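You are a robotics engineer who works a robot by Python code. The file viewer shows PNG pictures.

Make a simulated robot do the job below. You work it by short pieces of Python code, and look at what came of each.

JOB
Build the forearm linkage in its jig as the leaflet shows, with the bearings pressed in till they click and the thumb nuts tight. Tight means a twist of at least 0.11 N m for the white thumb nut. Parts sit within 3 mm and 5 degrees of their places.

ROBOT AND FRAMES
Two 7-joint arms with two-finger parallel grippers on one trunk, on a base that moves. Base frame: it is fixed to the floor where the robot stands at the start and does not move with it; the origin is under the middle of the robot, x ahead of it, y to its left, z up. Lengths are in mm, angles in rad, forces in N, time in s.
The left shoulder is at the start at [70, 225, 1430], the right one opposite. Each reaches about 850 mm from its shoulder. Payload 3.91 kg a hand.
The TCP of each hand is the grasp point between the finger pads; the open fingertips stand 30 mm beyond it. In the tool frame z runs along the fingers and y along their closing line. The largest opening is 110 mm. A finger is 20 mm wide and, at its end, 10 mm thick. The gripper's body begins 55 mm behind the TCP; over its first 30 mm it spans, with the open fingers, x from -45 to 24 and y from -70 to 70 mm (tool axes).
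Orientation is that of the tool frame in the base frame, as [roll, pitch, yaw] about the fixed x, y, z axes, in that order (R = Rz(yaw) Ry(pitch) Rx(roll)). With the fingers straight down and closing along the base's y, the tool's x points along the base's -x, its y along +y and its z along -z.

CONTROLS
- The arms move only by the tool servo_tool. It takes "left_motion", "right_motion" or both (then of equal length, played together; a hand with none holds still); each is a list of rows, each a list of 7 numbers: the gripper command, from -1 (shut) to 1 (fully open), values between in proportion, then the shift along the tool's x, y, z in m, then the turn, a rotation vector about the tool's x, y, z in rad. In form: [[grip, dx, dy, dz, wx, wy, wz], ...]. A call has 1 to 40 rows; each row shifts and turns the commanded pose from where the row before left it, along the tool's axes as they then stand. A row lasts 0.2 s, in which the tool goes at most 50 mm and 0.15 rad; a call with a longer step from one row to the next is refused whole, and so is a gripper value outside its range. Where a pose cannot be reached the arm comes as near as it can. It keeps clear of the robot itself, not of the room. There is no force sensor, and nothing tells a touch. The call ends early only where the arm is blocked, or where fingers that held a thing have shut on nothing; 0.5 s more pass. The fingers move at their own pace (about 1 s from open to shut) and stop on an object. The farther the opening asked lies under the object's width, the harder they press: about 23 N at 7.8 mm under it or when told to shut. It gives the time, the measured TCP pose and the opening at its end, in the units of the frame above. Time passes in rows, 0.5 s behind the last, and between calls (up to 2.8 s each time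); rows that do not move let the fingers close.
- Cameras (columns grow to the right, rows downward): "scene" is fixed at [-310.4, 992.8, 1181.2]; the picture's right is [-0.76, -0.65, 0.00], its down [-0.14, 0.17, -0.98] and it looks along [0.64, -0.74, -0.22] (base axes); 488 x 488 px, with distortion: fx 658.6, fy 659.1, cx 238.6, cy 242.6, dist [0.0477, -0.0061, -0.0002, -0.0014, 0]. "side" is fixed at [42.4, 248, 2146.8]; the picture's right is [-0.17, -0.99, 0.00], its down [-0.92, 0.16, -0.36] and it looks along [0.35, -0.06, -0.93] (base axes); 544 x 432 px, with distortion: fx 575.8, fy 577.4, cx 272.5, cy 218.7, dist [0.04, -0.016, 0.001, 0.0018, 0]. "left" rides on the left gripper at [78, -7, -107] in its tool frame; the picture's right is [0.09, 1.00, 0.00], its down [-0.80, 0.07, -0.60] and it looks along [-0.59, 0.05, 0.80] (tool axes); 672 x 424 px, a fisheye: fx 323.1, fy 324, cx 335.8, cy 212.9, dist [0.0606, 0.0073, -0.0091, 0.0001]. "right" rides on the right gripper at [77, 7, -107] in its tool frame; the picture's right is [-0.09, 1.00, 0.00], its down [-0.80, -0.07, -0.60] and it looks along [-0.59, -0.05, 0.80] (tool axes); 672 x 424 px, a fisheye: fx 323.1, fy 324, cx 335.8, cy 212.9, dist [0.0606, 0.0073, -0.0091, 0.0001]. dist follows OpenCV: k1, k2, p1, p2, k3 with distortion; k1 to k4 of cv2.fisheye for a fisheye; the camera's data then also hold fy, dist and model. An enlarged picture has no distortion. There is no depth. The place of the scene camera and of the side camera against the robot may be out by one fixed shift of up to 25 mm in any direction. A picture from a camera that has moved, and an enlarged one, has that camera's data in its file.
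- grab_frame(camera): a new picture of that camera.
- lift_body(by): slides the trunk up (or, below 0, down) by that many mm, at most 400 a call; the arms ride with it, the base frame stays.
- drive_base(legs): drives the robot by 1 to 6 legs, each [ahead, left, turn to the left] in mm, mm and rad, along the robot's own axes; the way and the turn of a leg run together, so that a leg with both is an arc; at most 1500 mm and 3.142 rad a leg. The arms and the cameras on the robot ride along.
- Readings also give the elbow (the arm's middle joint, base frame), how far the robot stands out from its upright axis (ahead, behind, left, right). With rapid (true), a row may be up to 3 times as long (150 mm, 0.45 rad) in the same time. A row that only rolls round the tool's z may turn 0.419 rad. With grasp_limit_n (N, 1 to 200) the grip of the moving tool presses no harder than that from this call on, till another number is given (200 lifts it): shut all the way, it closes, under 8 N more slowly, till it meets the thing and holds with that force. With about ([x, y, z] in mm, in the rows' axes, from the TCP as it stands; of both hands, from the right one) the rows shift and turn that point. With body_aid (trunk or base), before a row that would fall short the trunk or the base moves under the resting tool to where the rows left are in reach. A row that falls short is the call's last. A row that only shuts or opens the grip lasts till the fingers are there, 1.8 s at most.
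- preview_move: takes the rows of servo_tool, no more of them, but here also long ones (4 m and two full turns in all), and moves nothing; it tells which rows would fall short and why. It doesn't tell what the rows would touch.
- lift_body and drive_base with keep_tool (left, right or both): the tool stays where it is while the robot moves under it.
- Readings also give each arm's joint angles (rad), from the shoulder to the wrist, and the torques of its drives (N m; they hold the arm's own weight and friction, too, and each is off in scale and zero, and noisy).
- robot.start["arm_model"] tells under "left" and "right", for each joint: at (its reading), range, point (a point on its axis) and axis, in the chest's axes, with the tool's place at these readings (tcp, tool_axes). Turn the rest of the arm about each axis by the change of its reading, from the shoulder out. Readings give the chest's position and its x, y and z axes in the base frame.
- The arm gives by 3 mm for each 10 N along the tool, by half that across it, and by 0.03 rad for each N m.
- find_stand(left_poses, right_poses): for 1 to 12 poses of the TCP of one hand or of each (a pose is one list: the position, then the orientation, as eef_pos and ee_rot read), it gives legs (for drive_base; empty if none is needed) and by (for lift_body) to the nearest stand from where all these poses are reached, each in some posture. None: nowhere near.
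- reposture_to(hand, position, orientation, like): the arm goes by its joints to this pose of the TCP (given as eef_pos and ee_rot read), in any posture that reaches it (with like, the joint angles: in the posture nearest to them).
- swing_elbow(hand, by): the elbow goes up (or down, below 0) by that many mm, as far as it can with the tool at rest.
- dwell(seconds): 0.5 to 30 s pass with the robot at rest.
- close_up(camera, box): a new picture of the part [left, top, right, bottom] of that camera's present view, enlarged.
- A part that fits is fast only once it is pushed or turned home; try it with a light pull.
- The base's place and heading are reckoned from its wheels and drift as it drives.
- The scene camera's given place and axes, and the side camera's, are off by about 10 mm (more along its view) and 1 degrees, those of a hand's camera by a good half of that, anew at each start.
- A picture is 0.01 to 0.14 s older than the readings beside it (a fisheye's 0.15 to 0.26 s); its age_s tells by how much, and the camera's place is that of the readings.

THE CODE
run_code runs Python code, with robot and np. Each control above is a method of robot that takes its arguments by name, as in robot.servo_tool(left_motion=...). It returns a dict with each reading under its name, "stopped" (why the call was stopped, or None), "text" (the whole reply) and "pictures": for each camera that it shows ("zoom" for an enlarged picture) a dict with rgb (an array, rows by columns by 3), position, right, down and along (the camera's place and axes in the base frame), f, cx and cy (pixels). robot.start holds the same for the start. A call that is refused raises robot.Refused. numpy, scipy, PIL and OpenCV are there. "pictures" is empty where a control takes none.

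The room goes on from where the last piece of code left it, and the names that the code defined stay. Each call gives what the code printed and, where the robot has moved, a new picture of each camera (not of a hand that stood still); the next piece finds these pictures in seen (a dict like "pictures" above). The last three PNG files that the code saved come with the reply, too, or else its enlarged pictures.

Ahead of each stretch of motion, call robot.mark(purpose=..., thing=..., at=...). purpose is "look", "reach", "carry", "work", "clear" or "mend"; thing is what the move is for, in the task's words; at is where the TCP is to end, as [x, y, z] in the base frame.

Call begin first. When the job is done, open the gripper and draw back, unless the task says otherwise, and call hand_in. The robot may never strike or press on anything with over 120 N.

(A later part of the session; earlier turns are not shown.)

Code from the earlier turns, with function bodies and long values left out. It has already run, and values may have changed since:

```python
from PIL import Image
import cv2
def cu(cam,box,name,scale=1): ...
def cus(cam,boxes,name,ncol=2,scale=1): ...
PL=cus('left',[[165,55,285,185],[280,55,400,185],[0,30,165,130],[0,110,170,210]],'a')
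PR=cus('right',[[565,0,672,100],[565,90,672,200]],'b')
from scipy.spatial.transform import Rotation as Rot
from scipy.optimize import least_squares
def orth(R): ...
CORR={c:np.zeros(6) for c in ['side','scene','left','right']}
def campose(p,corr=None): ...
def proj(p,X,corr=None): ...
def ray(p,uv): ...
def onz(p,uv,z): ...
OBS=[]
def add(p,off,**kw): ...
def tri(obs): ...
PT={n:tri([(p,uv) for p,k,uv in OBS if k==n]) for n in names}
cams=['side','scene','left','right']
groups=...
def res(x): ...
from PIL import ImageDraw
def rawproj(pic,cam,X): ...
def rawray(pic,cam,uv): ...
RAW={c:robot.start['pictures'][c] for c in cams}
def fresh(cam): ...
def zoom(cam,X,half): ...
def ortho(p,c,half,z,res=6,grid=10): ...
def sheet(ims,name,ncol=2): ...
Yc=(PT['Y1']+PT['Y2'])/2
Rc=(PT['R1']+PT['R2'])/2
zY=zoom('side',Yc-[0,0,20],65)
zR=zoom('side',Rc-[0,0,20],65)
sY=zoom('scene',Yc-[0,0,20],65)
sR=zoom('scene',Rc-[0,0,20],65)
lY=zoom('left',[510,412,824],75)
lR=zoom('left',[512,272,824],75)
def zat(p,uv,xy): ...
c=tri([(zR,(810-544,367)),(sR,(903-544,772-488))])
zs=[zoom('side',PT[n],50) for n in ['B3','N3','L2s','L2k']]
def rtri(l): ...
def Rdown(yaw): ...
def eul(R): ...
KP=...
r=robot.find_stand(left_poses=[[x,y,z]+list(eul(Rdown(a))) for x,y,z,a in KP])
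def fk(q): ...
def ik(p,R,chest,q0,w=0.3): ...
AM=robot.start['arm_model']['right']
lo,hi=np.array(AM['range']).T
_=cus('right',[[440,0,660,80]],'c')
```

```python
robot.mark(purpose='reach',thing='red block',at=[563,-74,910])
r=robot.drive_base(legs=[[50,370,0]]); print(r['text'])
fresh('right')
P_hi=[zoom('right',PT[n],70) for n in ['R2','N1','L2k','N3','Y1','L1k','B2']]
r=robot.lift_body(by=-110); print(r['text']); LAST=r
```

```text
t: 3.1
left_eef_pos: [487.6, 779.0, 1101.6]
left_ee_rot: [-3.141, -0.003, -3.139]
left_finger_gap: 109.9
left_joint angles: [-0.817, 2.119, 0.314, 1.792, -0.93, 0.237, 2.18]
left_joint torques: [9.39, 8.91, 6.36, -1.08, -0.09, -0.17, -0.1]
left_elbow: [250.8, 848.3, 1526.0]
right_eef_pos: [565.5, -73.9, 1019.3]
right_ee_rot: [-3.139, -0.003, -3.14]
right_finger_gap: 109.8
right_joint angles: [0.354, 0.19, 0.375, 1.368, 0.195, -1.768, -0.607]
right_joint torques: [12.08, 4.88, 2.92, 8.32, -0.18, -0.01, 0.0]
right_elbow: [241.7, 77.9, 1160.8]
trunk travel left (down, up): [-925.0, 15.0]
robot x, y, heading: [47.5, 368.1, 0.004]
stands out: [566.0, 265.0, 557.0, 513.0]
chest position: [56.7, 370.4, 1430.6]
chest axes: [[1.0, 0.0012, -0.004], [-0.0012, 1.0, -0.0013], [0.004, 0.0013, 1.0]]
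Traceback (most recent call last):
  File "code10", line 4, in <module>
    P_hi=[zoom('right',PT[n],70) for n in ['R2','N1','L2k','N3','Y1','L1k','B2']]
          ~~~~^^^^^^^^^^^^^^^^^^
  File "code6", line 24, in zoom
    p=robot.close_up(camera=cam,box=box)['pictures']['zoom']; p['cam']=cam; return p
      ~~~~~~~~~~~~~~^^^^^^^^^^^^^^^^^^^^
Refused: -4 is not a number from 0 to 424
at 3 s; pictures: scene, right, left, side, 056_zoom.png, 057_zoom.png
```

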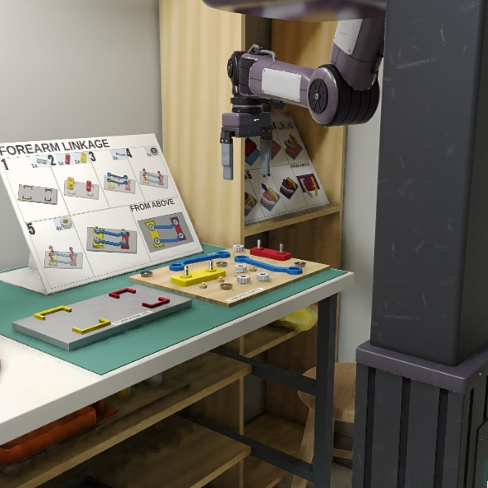

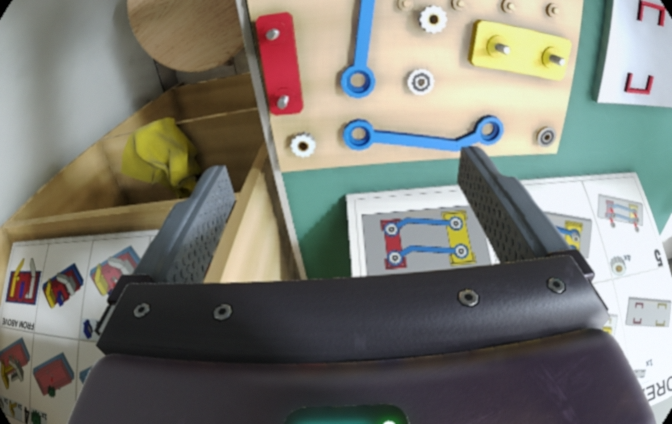

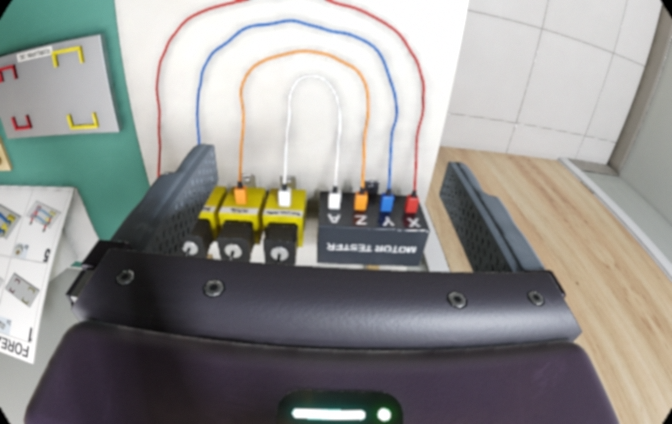

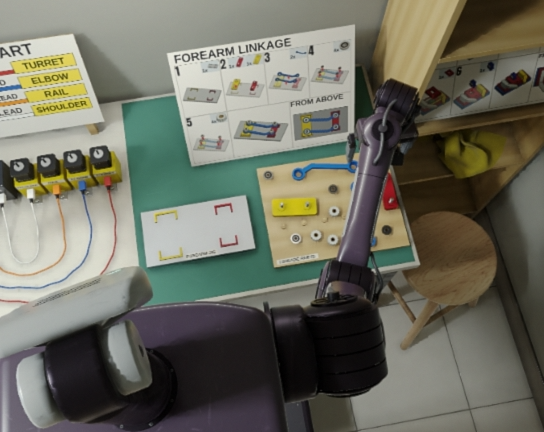

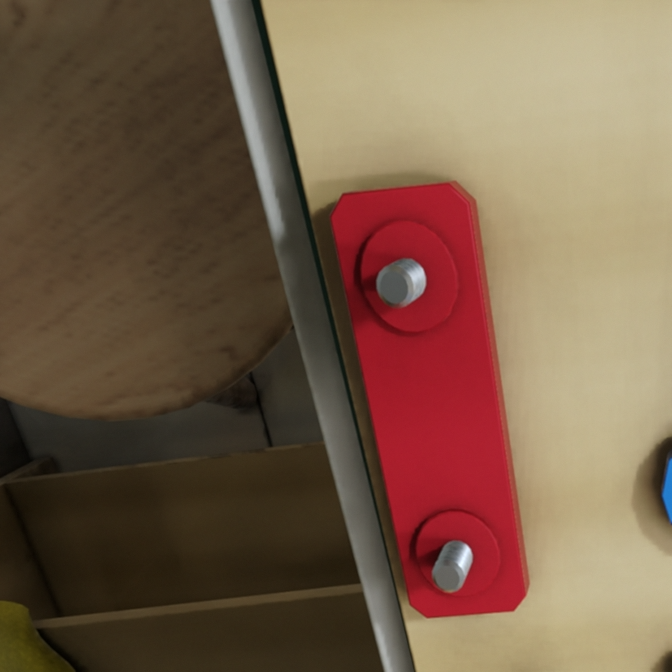

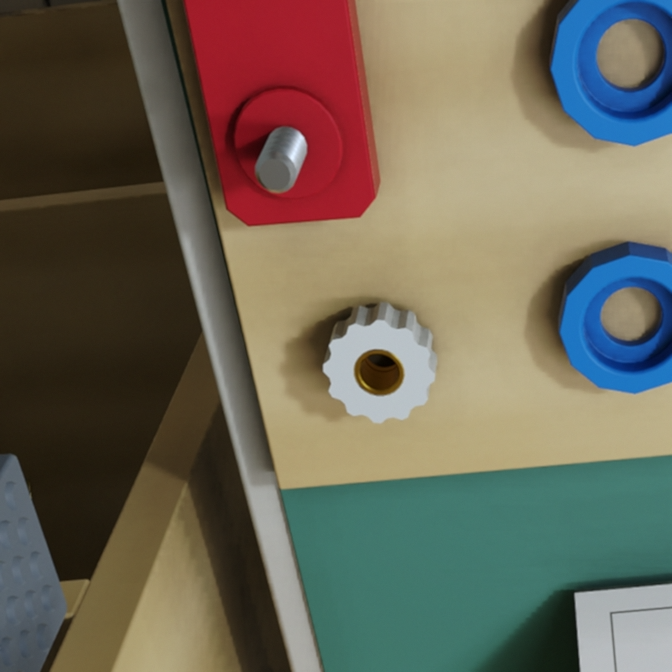

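```python
LAST=r
fresh('right');fresh('left')
def pose(r,h='right'): return np.array(r[h+'_eef_pos'],float),Rot.from_euler('xyz',r[h+'_ee_rot']).as_matrix()
def circ(c,r,n=72,a0=0,a1=2*np.pi,R=np.eye(3)):
    a=np.linspace(a0,a1,n,endpoint=False); return np.asarray(c,float)+r*(np.stack([np.cos(a),np.sin(a),0*a],1)@R.T)
def over(p,*sets,col=(255,0,255)):
    im=Image.fromarray(p['rgb']);d=ImageDraw.Draw(im)
    cols=[(255,0,255),(0,255,0),(0,255,255),(255,128,0)]
    for i,S in enumerate(sets):
        for u,v in proj(p,np.atleast_2d(S)):
            if abs(u)<5000 and abs(v)<5000: d.rectangle([u-.5,v-.5,u+.5,v+.5],fill=cols[i%4])
    return np.array(im)
nm=['R2','N1','B2','N2','Y1','B1']
H1={n:zoom('right',PT[n],40) for n in nm+['R1','Y2','L1k','L1s','L2s']}
sheet([over(H1[n],circ(PT[n],5.6,24)) for n in ['B2','N2','Y1','B1']],'a')
H1['jr']=zoom('right',[512,273,826],80)
SJ={'y':zoom('side',[510,412,826],70),'r':zoom('side',[512,273,826],70)}
CJ={'y':zoom('scene',[510,412,826],70),'r':zoom('scene',[512,273,826],70)}
sheet([SJ['y'],SJ['r'],CJ['y'],CJ['r']],'b')
p_,R_=pose(LAST)
def fingers(p,R,gap):
    out=[]
    for s in(-1,1):
        for x in np.linspace(-10,10,11): out.append([x,s*gap/2,30])
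        for y in np.linspace(0,10,6):
            out+= [[10,s*(gap/2+y),30],[-10,s*(gap/2+y),30]]
        for z in np.linspace(0,30,11): out+= [[10,s*gap/2,z],[-10,s*gap/2,z]]
    return p+np.array(out)@R.T
F=fingers(p_,R_,LAST['right_finger_gap'])
FZ=[zoom('right',p_+R_@[0,s*55,22],28) for s in(-1,1)]+[zoom('scene',p_+R_@[0,0,15],70)]
sheet([over(z,F) for z in FZ]+[H1['jr']],'c')
```

```text
at 3 s; pictures: a.png, b.png, c.png
```

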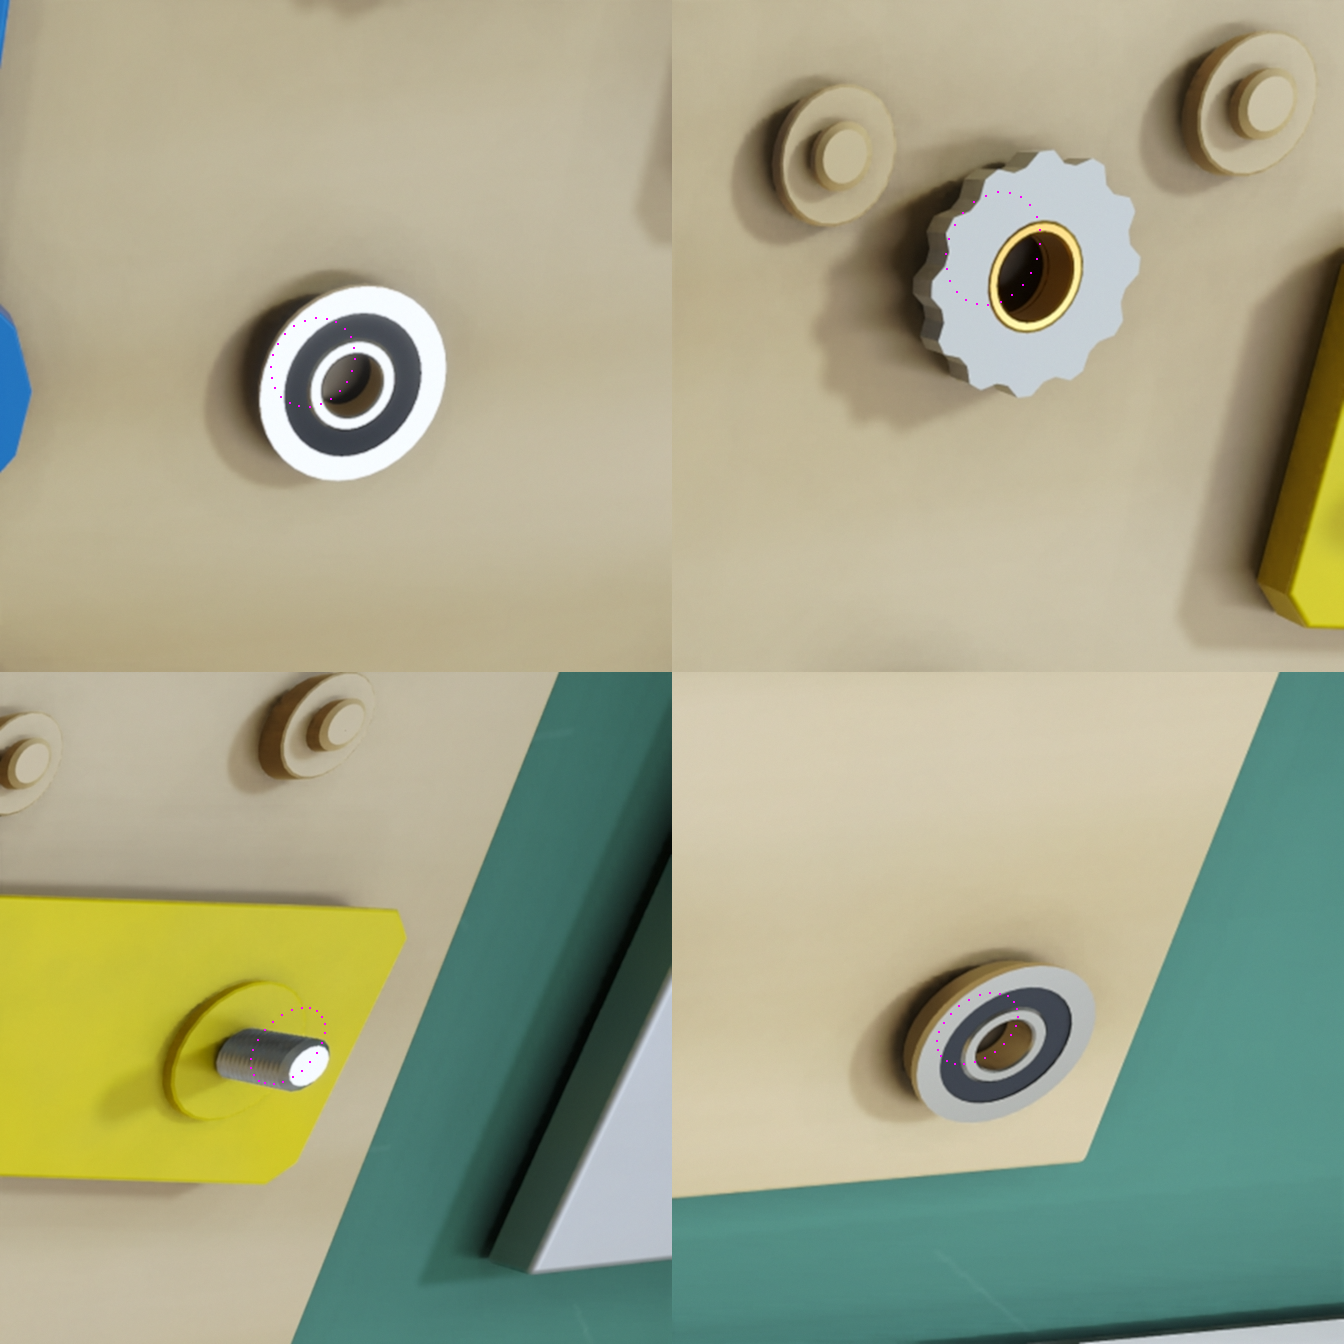

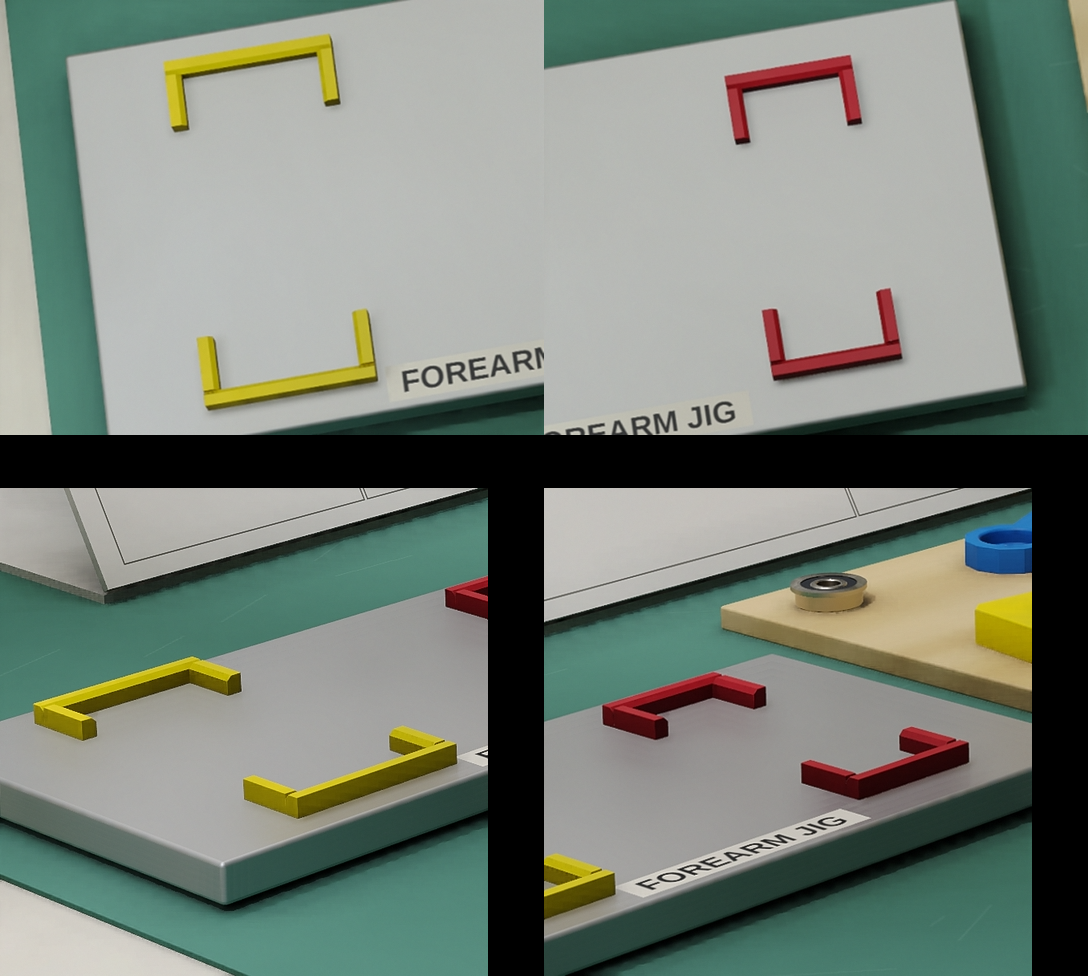

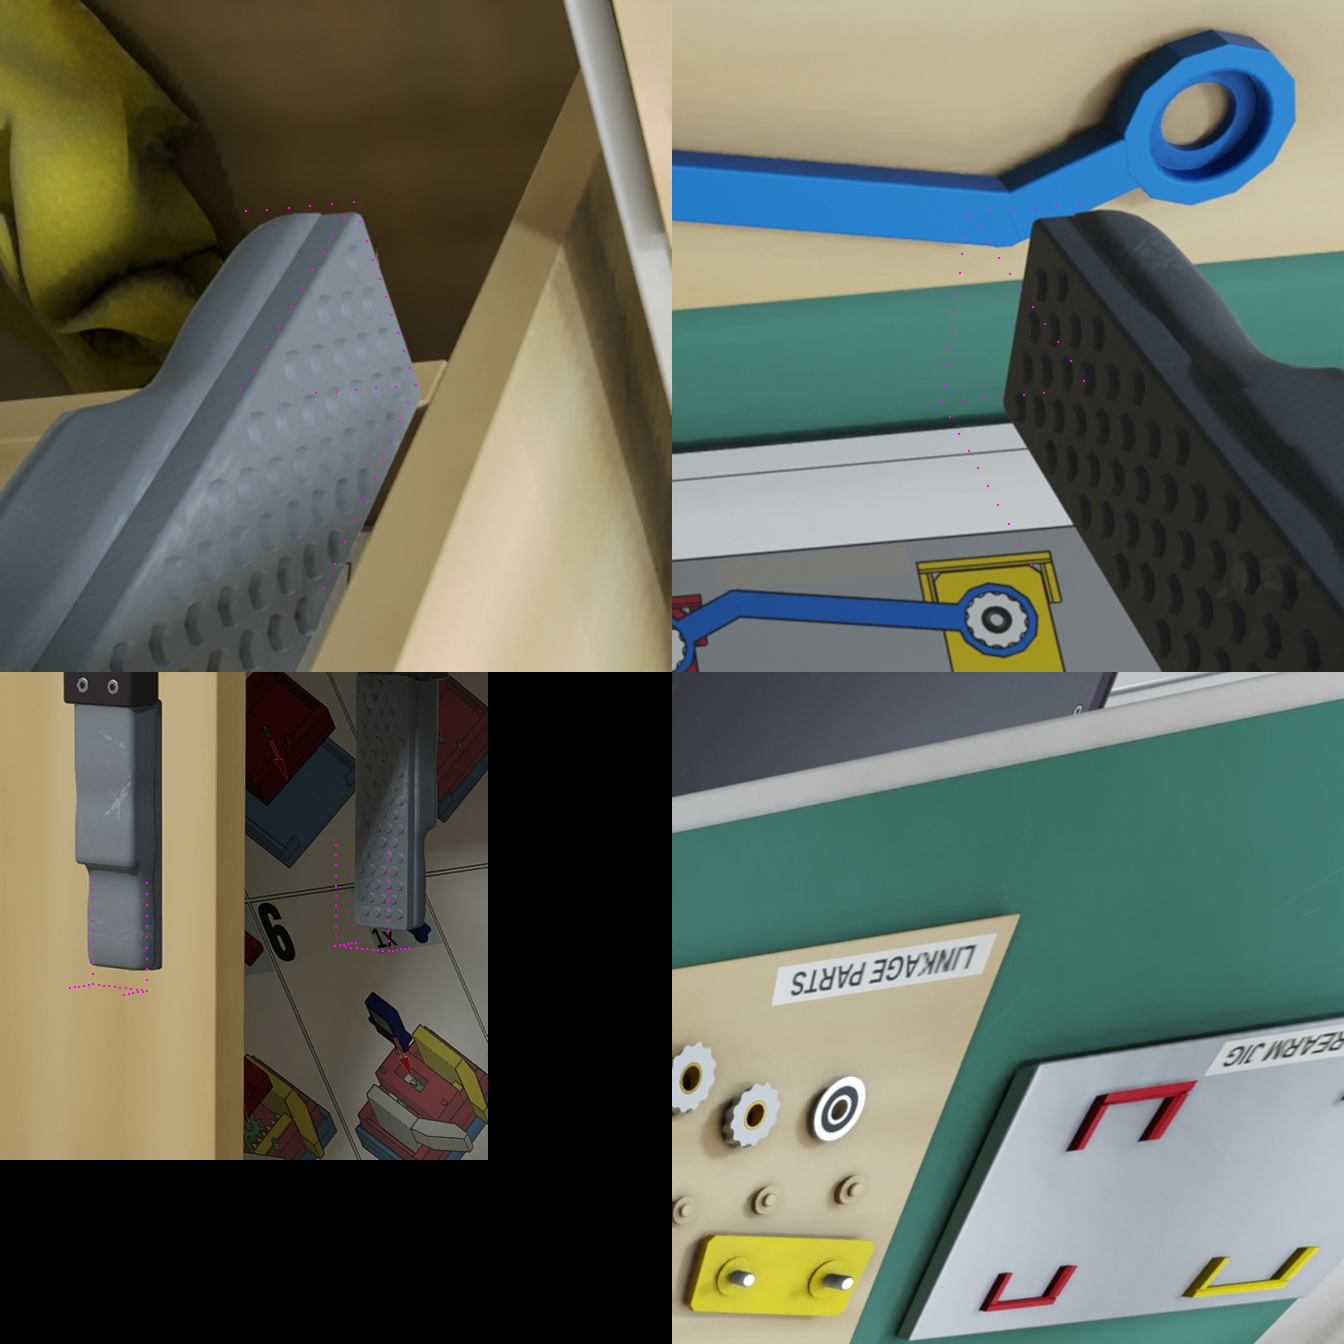

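```python
from scipy import ndimage as ndi
def samp(img,uv):
    uv=uv.astype(np.float32); sh=uv.shape[:-1]; u=uv.reshape(-1,2); n=len(u); pad=(-n)%1000
    u=np.concatenate([u,np.zeros((pad,2),np.float32)]).reshape(-1,1000,2)
    return cv2.remap(img,u[...,0],u[...,1],cv2.INTER_LINEAR,borderMode=cv2.BORDER_REPLICATE).reshape(-1,3)[:n].reshape(sh+(3,))
def fimg(p):
    if 'fi' not in p: p['fi']=cv2.GaussianBlur(np.sqrt(p['rgb'].astype(np.float32))*16,(0,0),0.8)
    return p['fi']
def fitcirc(p,c,radii,search=6,arc=(0,2*np.pi),n=72,win=0.45,fixr=False):
    """centre of concentric circles in the level plane through c"""
    img=fimg(p); c=np.array(c,float); a=np.linspace(arc[0],arc[1],n,endpoint=False); u=np.stack([np.cos(a),np.sin(a),0*a],1)
    if search:
        g=np.arange(-search,search+.01,0.25); D=np.stack(np.meshgrid(g,g,[0.]),-1).reshape(-1,3); sc=0
        for r in radii:
            A=samp(img,proj(p,c+D[:,None]+(r+.3)*u)); B=samp(img,proj(p,c+D[:,None]+(r-.3)*u))
            sc=sc+np.sqrt(np.linalg.norm(A-B,axis=-1)).mean(1)
        c=c+D[np.argmax(sc)]
    radii=list(radii)
    for it in range(2):
        s=np.linspace(-win,win,37); E=[]
        for r in radii:
            V=samp(img,proj(p,c+(r+s)[None,:,None]*u[:,None])); G=np.linalg.norm(ndi.gaussian_filter1d(V,2,axis=1,order=1,mode='nearest'),axis=-1)
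            E.append((c+(r+s[G.argmax(1)])[:,None]*u)[:,:2])
        f=lambda x:np.concatenate([np.linalg.norm(e-x[:2],axis=1)-(radii[i] if fixr else x[2+i]) for i,e in enumerate(E)])
        q=least_squares(f,np.r_[c[:2],radii],loss='cauchy',f_scale=0.05); c[:2]=q.x[:2]; radii=list(q.x[2:])
    return c,np.array(radii),np.median(np.abs(q.fun))
RAD={'B':[5.75,9.1],'N':[5.6],'Y':[3.0],'R':[3.0],'L':[11.3]}
ims=[]
AUTO=[]
for n in ['R2','N1','B2','N2','Y1','B1','R1','Y2','L1k','L1s','L2s']:
    c,rr,e=fitcirc(H1[n],PT[n]+[2,4,0],RAD[n[0]],search=2.5); print(n,c-PT[n],rr,round(e,3))
    AUTO.append((H1[n],n,proj(H1[n],c)))
    o=over(H1[n],circ(c,rr[-1],36),c); u,v=proj(H1[n],c).astype(int); ims.append(o[max(0,v-160):v+160,max(0,u-160):u+160])
sheet(ims,'a',4)
for rr,pic in [(robot.start,robot.start['pictures']['right']),(LAST,RAW['right'])]:
    p_,R_=pose(rr); print((pic['position']-p_)@R_, np.round(pic['along']@R_*100,2), np.round(pic['right']@R_*100,2))
```

```text
R2 [3.85 5.4  0.  ] [2.95] 0.024
N1 [3.94 5.81 0.  ] [5.61] 0.026
B2 [3.38 5.51 0.  ] [5.62 9.12] 0.019
N2 [3.09 5.31 0.  ] [5.51] 0.036
Y1 [3.29 4.76 0.  ] [3.02] 0.026
B1 [3.08 5.12 0.  ] [5.61 9.12] 0.024
R1 [4.16 5.4  0.  ] [3.3] 0.11
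Y2 [3.44 4.95 0.  ] [3.02] 0.023
L1k [3.65 4.81 0.  ] [11.43] 0.04
L1s [3.59 6.26 0.  ] [11.04] 0.058
L2s [3.12 5.85 0.  ] [11.07] 0.061
[  78.13    6.99 -106.87] [-59.36  -5.38  80.29] [-8.87 99.61  0.11]
[  78.61    6.55 -107.78] [-59.29  -5.23  80.36] [-8.8  99.61 -0.  ]
at 3 s; pictures: a.png
```

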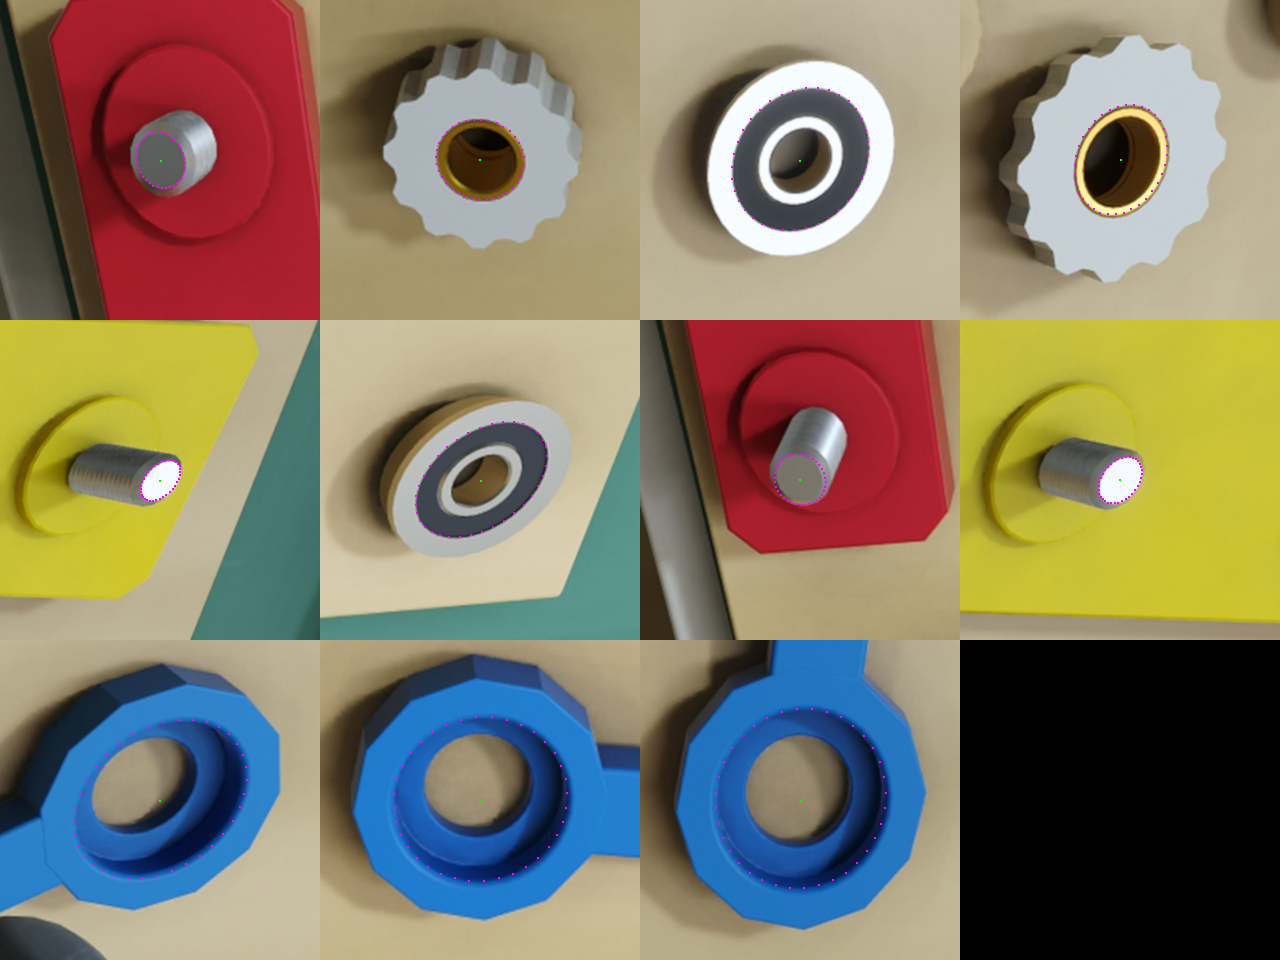

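```python
STOPS=[dict(r=robot.start,pic=robot.start['pictures']['right']),dict(r=LAST,pic=RAW['right'])]
g=robot.grab_frame(camera='right'); print(g['text'])
robot.mark(purpose='reach',thing='red block',at=[565,-74,910])
r=robot.lift_body(by=-110); print(r['text']); LAST=r
g=robot.grab_frame(camera='right'); print(g['text']); RAW['right']=g['pictures']['right']
STOPS.append(dict(r=LAST,pic=RAW['right']))
for S in STOPS:
    p_,R_=pose(S['r']);pic=S['pic']; print(pic['position'],(pic['position']-p_)@R_, np.round(pic['along']@R_*100,2), np.round(pic['right']@R_*100,2))
```

```text
taken
t: 5.0
left_eef_pos: [486.3, 778.3, 993.2]
left_ee_rot: [-3.141, -0.003, -3.139]
left_finger_gap: 109.9
left_joint angles: [-0.813, 2.121, 0.311, 1.794, -0.93, 0.239, 2.182]
left_joint torques: [8.64, 9.76, 6.79, -1.88, 0.1, 0.02, -0.05]
left_elbow: [247.9, 847.5, 1419.0]
right_eef_pos: [563.7, -73.5, 909.9]
right_ee_rot: [-3.139, -0.003, -3.14]
right_finger_gap: 109.8
right_joint angles: [0.354, 0.192, 0.367, 1.365, 0.22, -1.768, -0.625]
right_joint torques: [13.08, 4.74, 2.8, 7.72, -0.21, 0.13, -0.01]
right_elbow: [238.4, 79.2, 1053.6]
trunk travel left (down, up): [-815.0, 125.0]
robot x, y, heading: [47.5, 368.1, 0.004]
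stands out: [565.0, 265.0, 556.0, 513.0]
chest position: [54.6, 370.0, 1321.2]
chest axes: [[1.0, 0.001, -0.0035], [-0.001, 1.0, -0.0005], [0.0034, 0.0005, 1.0]]
taken
[ 434.9 -436.9 1126.7] [  78.13    6.99 -106.87] [-59.36  -5.38  80.29] [-8.87 99.61  0.11]
[ 487.2  -67.2 1127.3] [  78.61    6.55 -107.78] [-59.29  -5.23  80.36] [-8.8  99.61 -0.  ]
[ 486.6  -67.5 1018. ] [  77.41    5.84 -107.88] [-59.29  -5.18  80.36] [-8.97 99.6  -0.21]
at 5 s; pictures: scene, right, left, side
```

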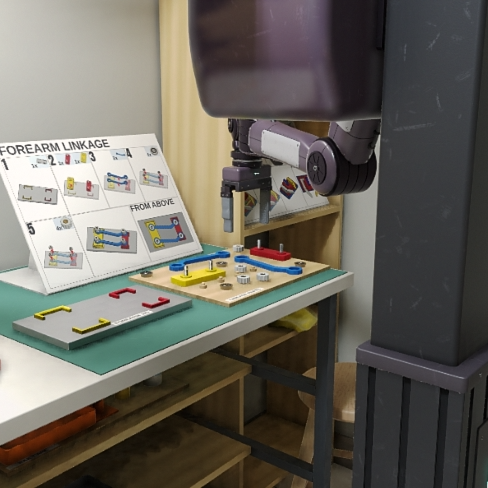

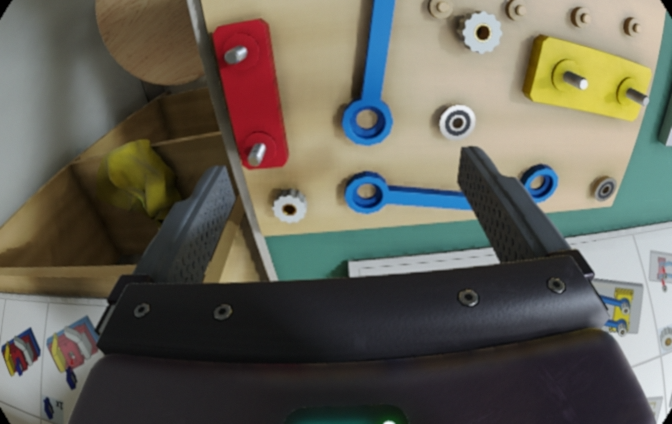

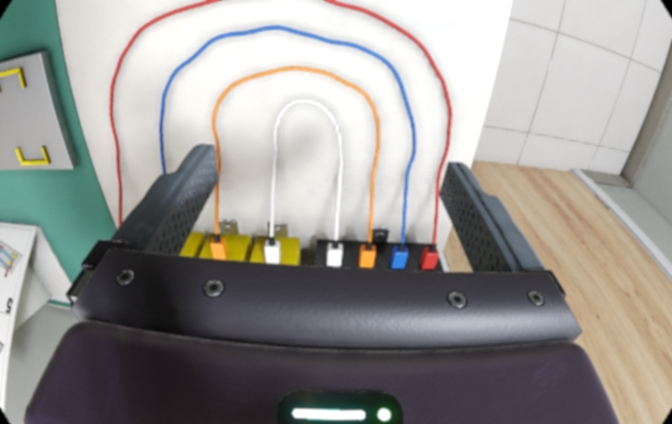

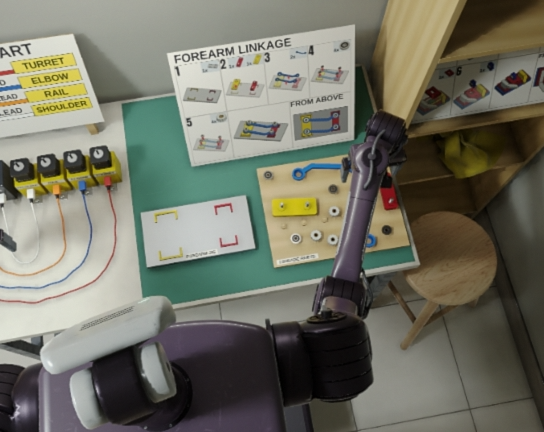

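```python
def camR(pic): return orth(np.stack([pic['right'],pic['down'],pic['along']],1))
def nominal():
    global NOMt,NOMR
    ts=[];Rs=[]
    for S in STOPS:
        p_,R_=pose(S['r']); ts.append((S['pic']['position']-p_)@R_); Rs.append(R_.T@camR(S['pic']))
    NOMt=np.mean(ts,0); NOMR=orth(np.mean(Rs,0))
nominal()
def toolpose(pic=None):
    pic=RAW['right'] if pic is None else pic
    R=camR(pic)@NOMR.T; return pic['position']-R@NOMt,R
def crop(o,uv,h=160):
    u,v=np.asarray(uv).astype(int); return o[max(0,v-h):v+h,max(0,u-h):u+h]
H2={n:zoom('right',PT[n]+[3,5,-5],30) for n in ['R2','R1','N1','B2','N2','Y1','Y2','B1','L1s','L2s']}
for n,p in H1.items(): p['stop']=1
for p in PR: p['stop']=0
for p in PL: p['stop']=0
ims=[]
for n,p in H2.items():
    p['stop']=2
    c,rr,e=fitcirc(p,PT[n]+[3.5,5,0],RAD[n[0]],search=3); print(n,c-PT[n],rr,round(e,3))
    AUTO.append((p,n,proj(p,c))); ims.append(crop(over(p,circ(c,rr[-1],36),c),proj(p,c)))
sheet(ims,'a',4)
p_,R_=toolpose()
FZ2=[zoom('scene',p_+R_@[0,s*55,20],42) for s in(-1,1)]
F=fingers(p_,R_,109.8)
sheet([cv2.resize(z['rgb'],None,fx=1.5,fy=1.5,interpolation=cv2.INTER_CUBIC) for z in FZ2],'b')
FZ3=[zoom('right',p_+R_@[0,s*57,28],14) for s in(-1,1)]
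sheet([(255*(z['rgb']/255.)**0.7).astype(np.uint8) for z in FZ3],'c')
```

```text
R2 [2.56 4.58 0.  ] [3.21] 0.088
R1 [2.41 4.62 0.  ] [3.04] 0.053
N1 [2.18 5.14 0.  ] [5.62] 0.024
B2 [2.15 4.48 0.  ] [5.58 9.11] 0.004
N2 [2.28 4.4  0.  ] [5.36] 0.007
Y1 [2.56 3.78 0.  ] [3.] 0.028
Y2 [2.55 3.98 0.  ] [3.01] 0.024
B1 [2.2  3.89 0.  ] [5.6  9.13] 0.024
L1s [2.32 5.4  0.  ] [11.31] 0.06
L2s [2.14 5.07 0.  ] [11.3] 0.057
at 5 s; pictures: a.png, b.png, c.png
```

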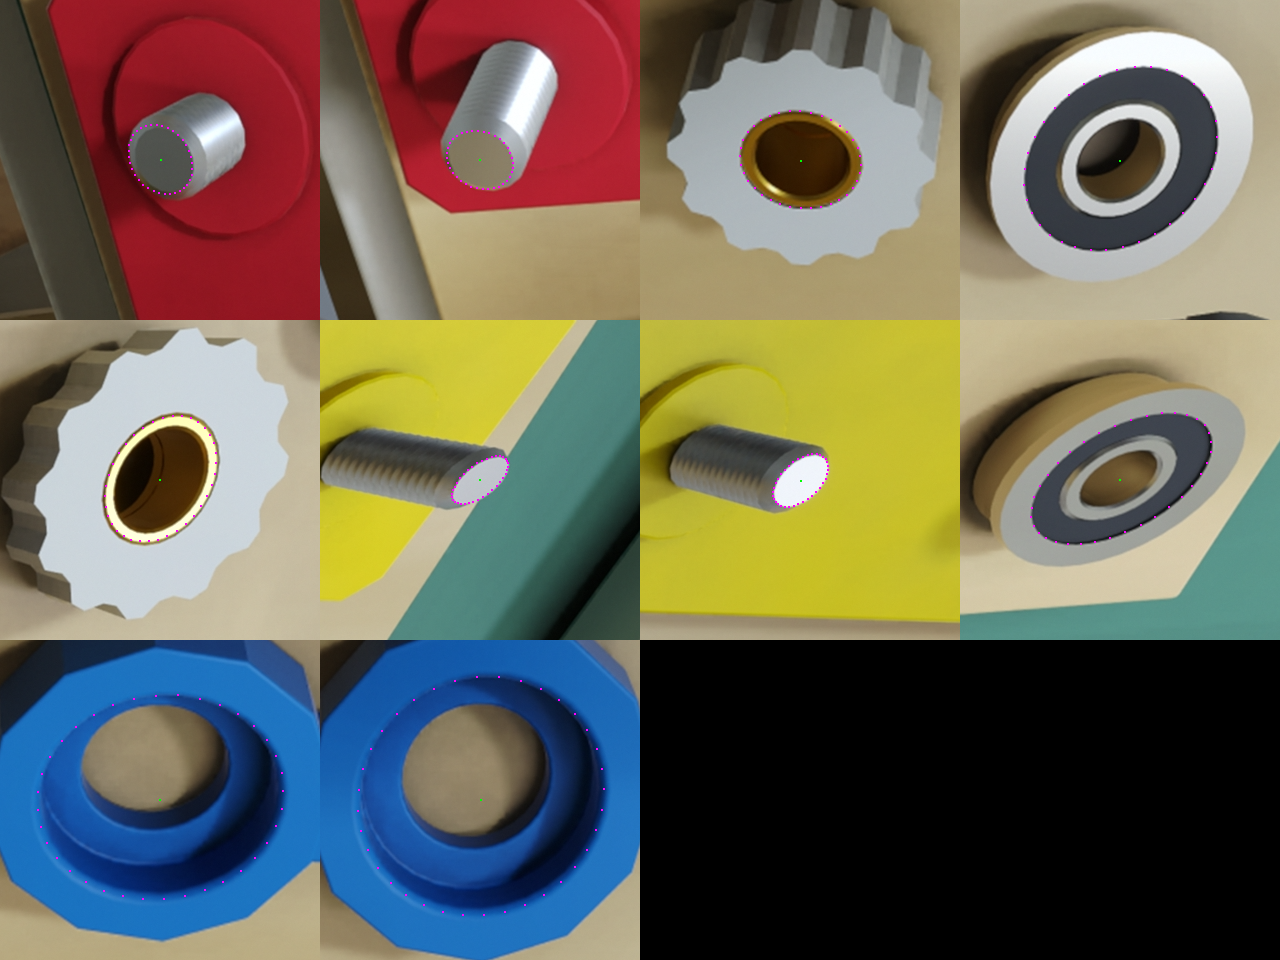

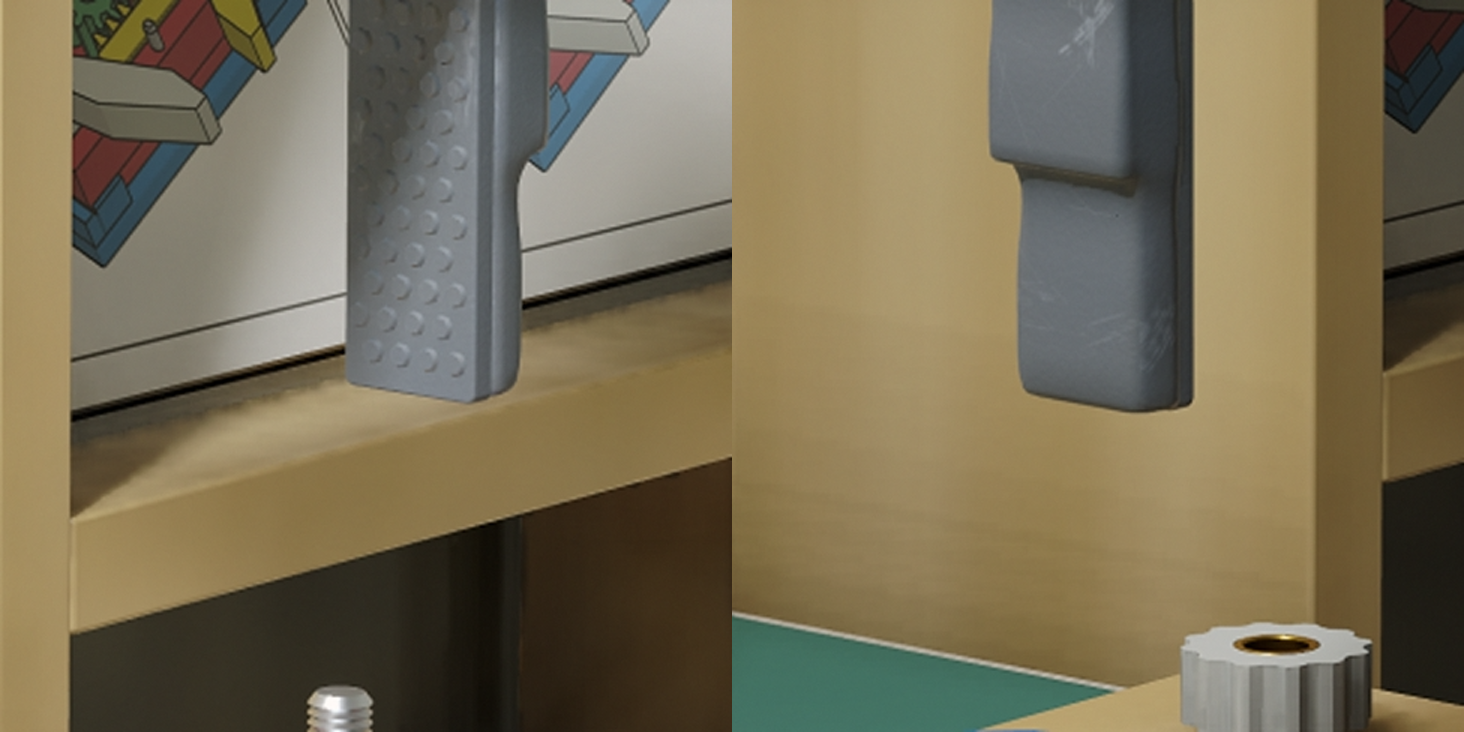

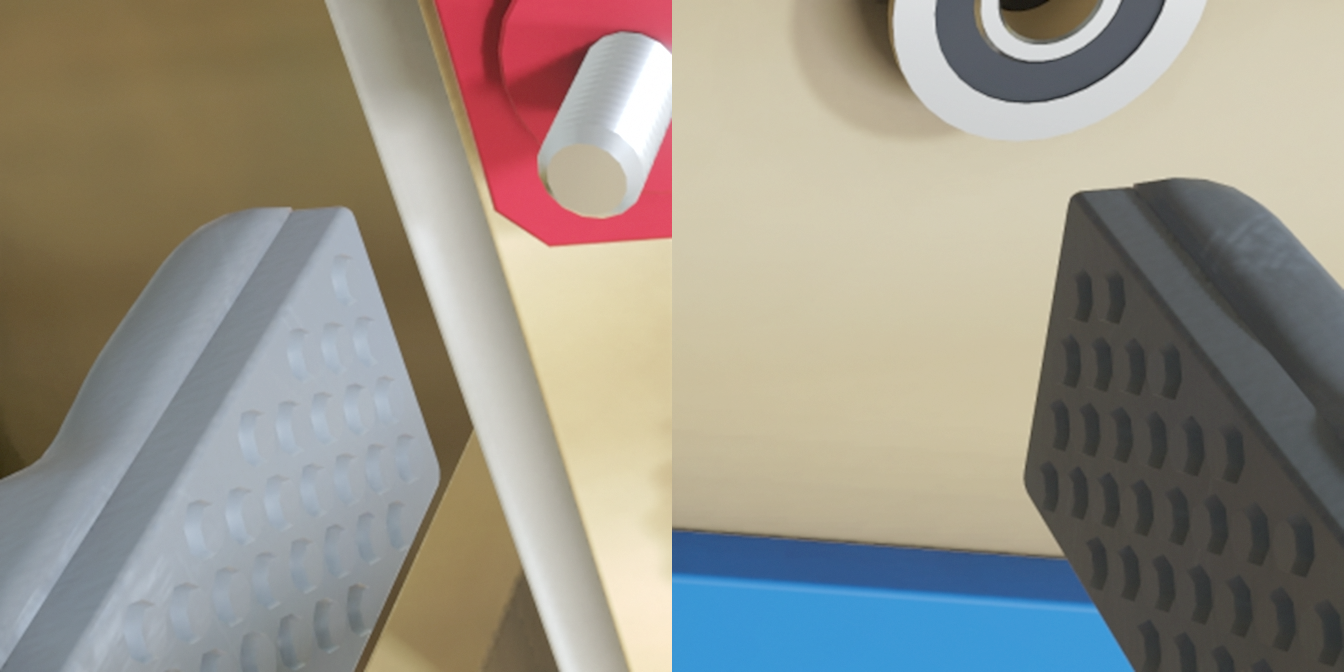

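```python
import scipy.sparse as sp
FOBS=[] # (pic, stop, gap, sx, sy, uv)
def addf(p,stop,gap,sx,sy,uv): FOBS.append((p,stop,gap,sx,sy,np.array(uv,float)))
addf(FZ3[0],2,109.8,1,-1,(350,205));addf(FZ3[0],2,109.8,-1,-1,(442,481));addf(FZ3[1],2,109.8,1,1,(400,193));addf(FZ3[1],2,109.8,-1,1,(351,484))
addf(FZ2[0],2,109.8,-1,-1,(347/1.5,386/1.5));addf(FZ2[0],2,109.8,1,-1,(475/1.5,403/1.5));addf(FZ2[1],2,109.8,1,1,(462/1.5,404/1.5))
addf(FZ[2],1,109.8,1,1,(162,297));addf(FZ[2],1,109.8,-1,-1,(355,251));addf(FZ[2],1,109.8,1,-1,(407,257))
add(H1['jr'],(672,672),B3=(840,1108),N3=(756,1113),N4=(691,1077),Tnl=(1020,914),Jnr=(1038,1064),Jfr=(911,1338)); H1['jr']['stop']=1
add(H1['B1'],(672,672),Tfl=(1085,1160)); add(H1['Y1'],(0,672),Jfr=(530,1271),P1=(345,722),P2=(32,763)); add(H1['N2'],(672,0),P4=(845,156),P3=(1269,104))
DS={}   # per-stop pose corrections (camera axes)
FP=np.array([0.5,10,30])
def campose(p,corr=None,ds=None):
    c=CORR[p['cam']] if corr is None else corr
    if 'R0' not in p: p['R0']=camR(p)
    R=p['R0']; t=np.array(p['position'])
    if ds is None: ds=DS.get((p['cam'],p.get('stop')))
    if ds is not None: c=c+ds
    return t+R@c[:3], R@cv2.Rodrigues(np.array(c[3:]))[0]
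def proj(p,X,corr=None,ds=None):
    t,R=campose(p,corr,ds); q=(np.asarray(X,float)-t)@R
    return np.stack([p['f']*q[...,0]/q[...,2]+p['cx'],p['f']*q[...,1]/q[...,2]+p['cy']],-1)
DIST=[]
def bundle(sig=(0.3,0.0008),show=True):
    global FP
    nominal()
    allobs=[(p,k,uv,1.2) for p,k,uv in OBS]+[(p,k,uv,0.8) for p,k,uv in AUTO]
    names=sorted({k for _,k,_,_ in allobs}); st=sorted({(p['cam'],p['stop']) for p,_,_,_ in allobs if p['cam'] in('left','right')})
    ix={};n=0
    for k,m in [(c,6) for c in cams]+[(s,6) for s in st]+[(k,3) for k in names]+[('FP',3)]: ix[k]=np.arange(n,n+m);n+=m
    x0=np.zeros(n)
    for c in cams:x0[ix[c]]=CORR[c]
    for s in st:x0[ix[s]]=DS.get(s,0)
    for k in names:x0[ix[k]]=PT[k]
    x0[ix['FP']]=FP; Z=np.zeros(6); T=[]
    for p,k,uv,w in allobs:
        if p['cam'] in('left','right'): T.append(([p['cam'],(p['cam'],p['stop']),k],lambda c,d,X,p=p,uv=uv,w=w:(proj(p,X,c,d)-uv)/w))
        else: T.append(([p['cam'],k],lambda c,X,p=p,uv=uv,w=w:(proj(p,X,c,Z)-uv)/w))
    for p,s,gap,sx,sy,uv in FOBS:
        tp,tR=toolpose(STOPS[s]['pic'])
        T.append(([p['cam'],'FP'],lambda c,f,p=p,uv=uv,tp=tp,tR=tR,gap=gap,sx=sx,sy=sy:(proj(p,tp+tR@[sx*f[1],sy*(gap/2+f[0]),f[2]],c,Z)-uv)/1.5))
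    for c in cams:
        s=np.repeat((15,0.015) if c in('side','scene') else (4,0.006),3); T.append(([c],lambda v,s=s:v/s))
    for s in st:
        w=np.repeat((4,0.004) if s[1]==0 else sig,3); T.append(([s],lambda v,w=w:v/w))
    T.append((['FP'],lambda f:(f-[0.4,10,30])/[0.3,0.3,0.2]))
    for g in groups:
        g=[k for k in g if k in names]
        if len(g)>1: T.append((g,lambda *P:(np.array([q[2] for q in P])-np.mean([q[2] for q in P]))/0.1))
    for a,b,d,w in DIST: T.append(([a,b],lambda A,B,d=d,w=w:np.array([(np.linalg.norm(A-B)-d)/w])))
    x=x0.copy()
    for it in range(8):
        H=np.zeros((n,n));g=np.zeros(n);rs=[]
        for keys,f in T:
            v=[x[ix[k]].copy() for k in keys]; r0=f(*v); J=[]
            for a in v:
                for j in range(len(a)):
                    a[j]+=1e-5; J.append((f(*v)-r0)/1e-5); a[j]-=1e-5
            J=np.array(J).T; I=np.concatenate([ix[k] for k in keys]); w=1/np.sqrt(1+(r0/2)**2) if it>1 else np.ones(len(r0))
            H[np.ix_(I,I)]+=J.T@(J*w[:,None]); g[I]+=J.T@(w*r0); rs.append(r0)
        x-=np.linalg.solve(H+1e-6*np.eye(n),g)
    sd=np.sqrt(np.diag(np.linalg.inv(H+1e-6*np.eye(n))))
    for c in cams: CORR[c]=x[ix[c]]; print(c,CORR[c][:3],np.degrees(CORR[c][3:]),sd[ix[c]][:3],np.degrees(sd[ix[c]][3:]))
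    for s in st: DS[s]=x[ix[s]]
    for s in st[-8:]: print(s,DS[s][:3],DS[s][3:]*1000)
    for k in names:
        PT[k]=x[ix[k]]
        if show is True or (show and k in show): print(k,PT[k],sd[ix[k]])
    FP=x[ix['FP']]; print('FP',FP)
    R=np.array(rs[:len(allobs)+len(FOBS)]); print('rms',np.sqrt((R**2).mean()),'fingers',np.sqrt((R[len(allobs):]**2).mean()))
    print('bad',[(o[0]['cam'],o[0].get('stop'),o[1],np.round(r,1)) for o,r in zip(allobs,R) if np.abs(r).max()>3])
bundle()
for a,b in [('Y1','Y2'),('R1','R2'),('L1k','L1s'),('L2k','L2s'),('Jnl','Jnr'),('Jnl','Jfl'),('P1','P4')]: print(a,b,np.linalg.norm(PT[a]-PT[b]))
```

```text
side [ 6.82 -1.65 18.47] [-1.34 -0.09 -0.58] [5.27 5.16 3.04] [0.21 0.21 0.08]
scene [ 0.53 13.74 -0.81] [-0.42  0.74 -0.04] [2.04 1.39 2.94] [0.06 0.08 0.06]
left [ 1.29 -0.31  1.75] [-0.16  0.21  0.04] [2.92 2.89 2.92] [0.21 0.2  0.2 ]
right [-3.3  -0.97  6.62] [-0.23 -0.02  0.13] [0.28 0.29 0.48] [0.1  0.09 0.04]
('left', 0) [ 1.29 -0.31  1.75] [-1.26  1.58  0.31]
('right', 0) [3.23 1.51 3.17] [-2.47  3.78 -0.69]
('right', 1) [-0.47 -0.24 -0.19] [ 0.59 -0.38  0.79]
('right', 2) [0.38 0.05 0.32] [-0.42  0.14 -1.09]
B1 [630.99 155.55 816.18] [0.42 0.58 0.38]
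B2 [568.72   3.   816.2 ] [0.29 0.3  0.38]
B3 [457.17 115.89 816.23] [0.47 0.56 0.39]
B4 [ 444.4  -103.25  816.19] [0.42 0.46 0.38]
Jfl [581.21 476.77 814.61] [0.91 1.21 0.47]
Jfr [586.98 217.98 814.59] [0.49 0.7  0.45]
Jnl [442.86 473.43 814.61] [0.84 1.19 0.47]
Jnr [449.08 215.07 814.6 ] [0.56 0.73 0.46]
L1k [622.36  80.29 817.92] [0.37 0.43 0.38]
L1s [620.4  -59.47 818.08] [0.33 0.28 0.37]
L2k [425.27 -55.11 818.01] [0.44 0.46 0.37]
L2s [564.93 -57.03 817.98] [0.27 0.26 0.37]
N1 [ 624.49 -116.82  822.32] [0.35 0.33 0.37]
N2 [509.39  12.55 822.35] [0.3  0.32 0.37]
N3 [455.92  67.46 822.35] [0.44 0.5  0.37]
N4 [438.8   29.88 822.36] [0.44 0.47 0.37]
P1 [493.5  139.17 818.85] [0.42 0.56 0.39]
P2 [494.27  89.39 818.83] [0.38 0.47 0.39]
P3 [494.91  39.26 818.82] [0.34 0.38 0.39]
P4 [495.43 -10.52 818.79] [0.32 0.32 0.39]
R1 [ 573.34 -127.66  841.9 ] [0.28 0.31 0.35]
R2 [ 511.28 -127.35  841.88] [0.28 0.3  0.35]
Tfl [655.82 181.21 808.22] [0.54 0.68 0.5 ]
Tnl [396.32 177.86 808.18] [0.61 0.74 0.49]
Y1 [540.16 137.1  841.92] [0.36 0.53 0.35]
Y2 [532.95  75.62 841.83] [0.31 0.41 0.35]
FP [ 0.57  9.73 29.98]
rms 0.7613475939973526 fingers 0.7548635249730112
bad [('right', 0, 'L2k', array([0.1, 4.4]))]
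Y1 Y2 61.90209859621781
R1 R2 62.055023318439694
L1k L1s 139.7777564340998
L2k L2s 139.66922133299565
Jnl Jnr 258.4368588838071
Jnl Jfl 138.38849993315577
P1 P4 149.7021647173209
at 5 s; pictures: none, as the robot has not moved
```

```python
c=tri([(SJ['y'],(207,404)),(CJ['y'],(298,797-488))]); print(c,zat(CJ['y'],(298,817-488),c))
c=tri([(SJ['r'],(773-544,375)),(CJ['r'],(859-544,780-488))]); print(c,zat(CJ['r'],(859-544,798-488),c))
lY['stop']=0;lR['stop']=0
sheet([ortho(SJ['y'],[513,415],(65,40),820,7),ortho(SJ['r'],[516,275],(65,40),820,7)],'a')
Yc=(PT['Y1']+PT['Y2'])/2; Rc=(PT['R1']+PT['R2'])/2
hR=zoom('right',Rc-[0,0,20],62); hR['stop']=2
hY=zoom('right',Yc-[0,0,20],62); hY['stop']=2
sheet([ortho(hR,Rc,(55,30),821,7),ortho(hY,Yc,(55,60),821,7)],'b')
print(Rc,Yc)
```

```text
[453.82 441.48 821.04] [453.97 441.69 815.43]
[463.03 296.   820.88] [463.15 296.13 815.73]
[ 542.31 -127.5   841.89] [536.55 106.36 841.87]
at 5 s; pictures: a.png, b.png
```

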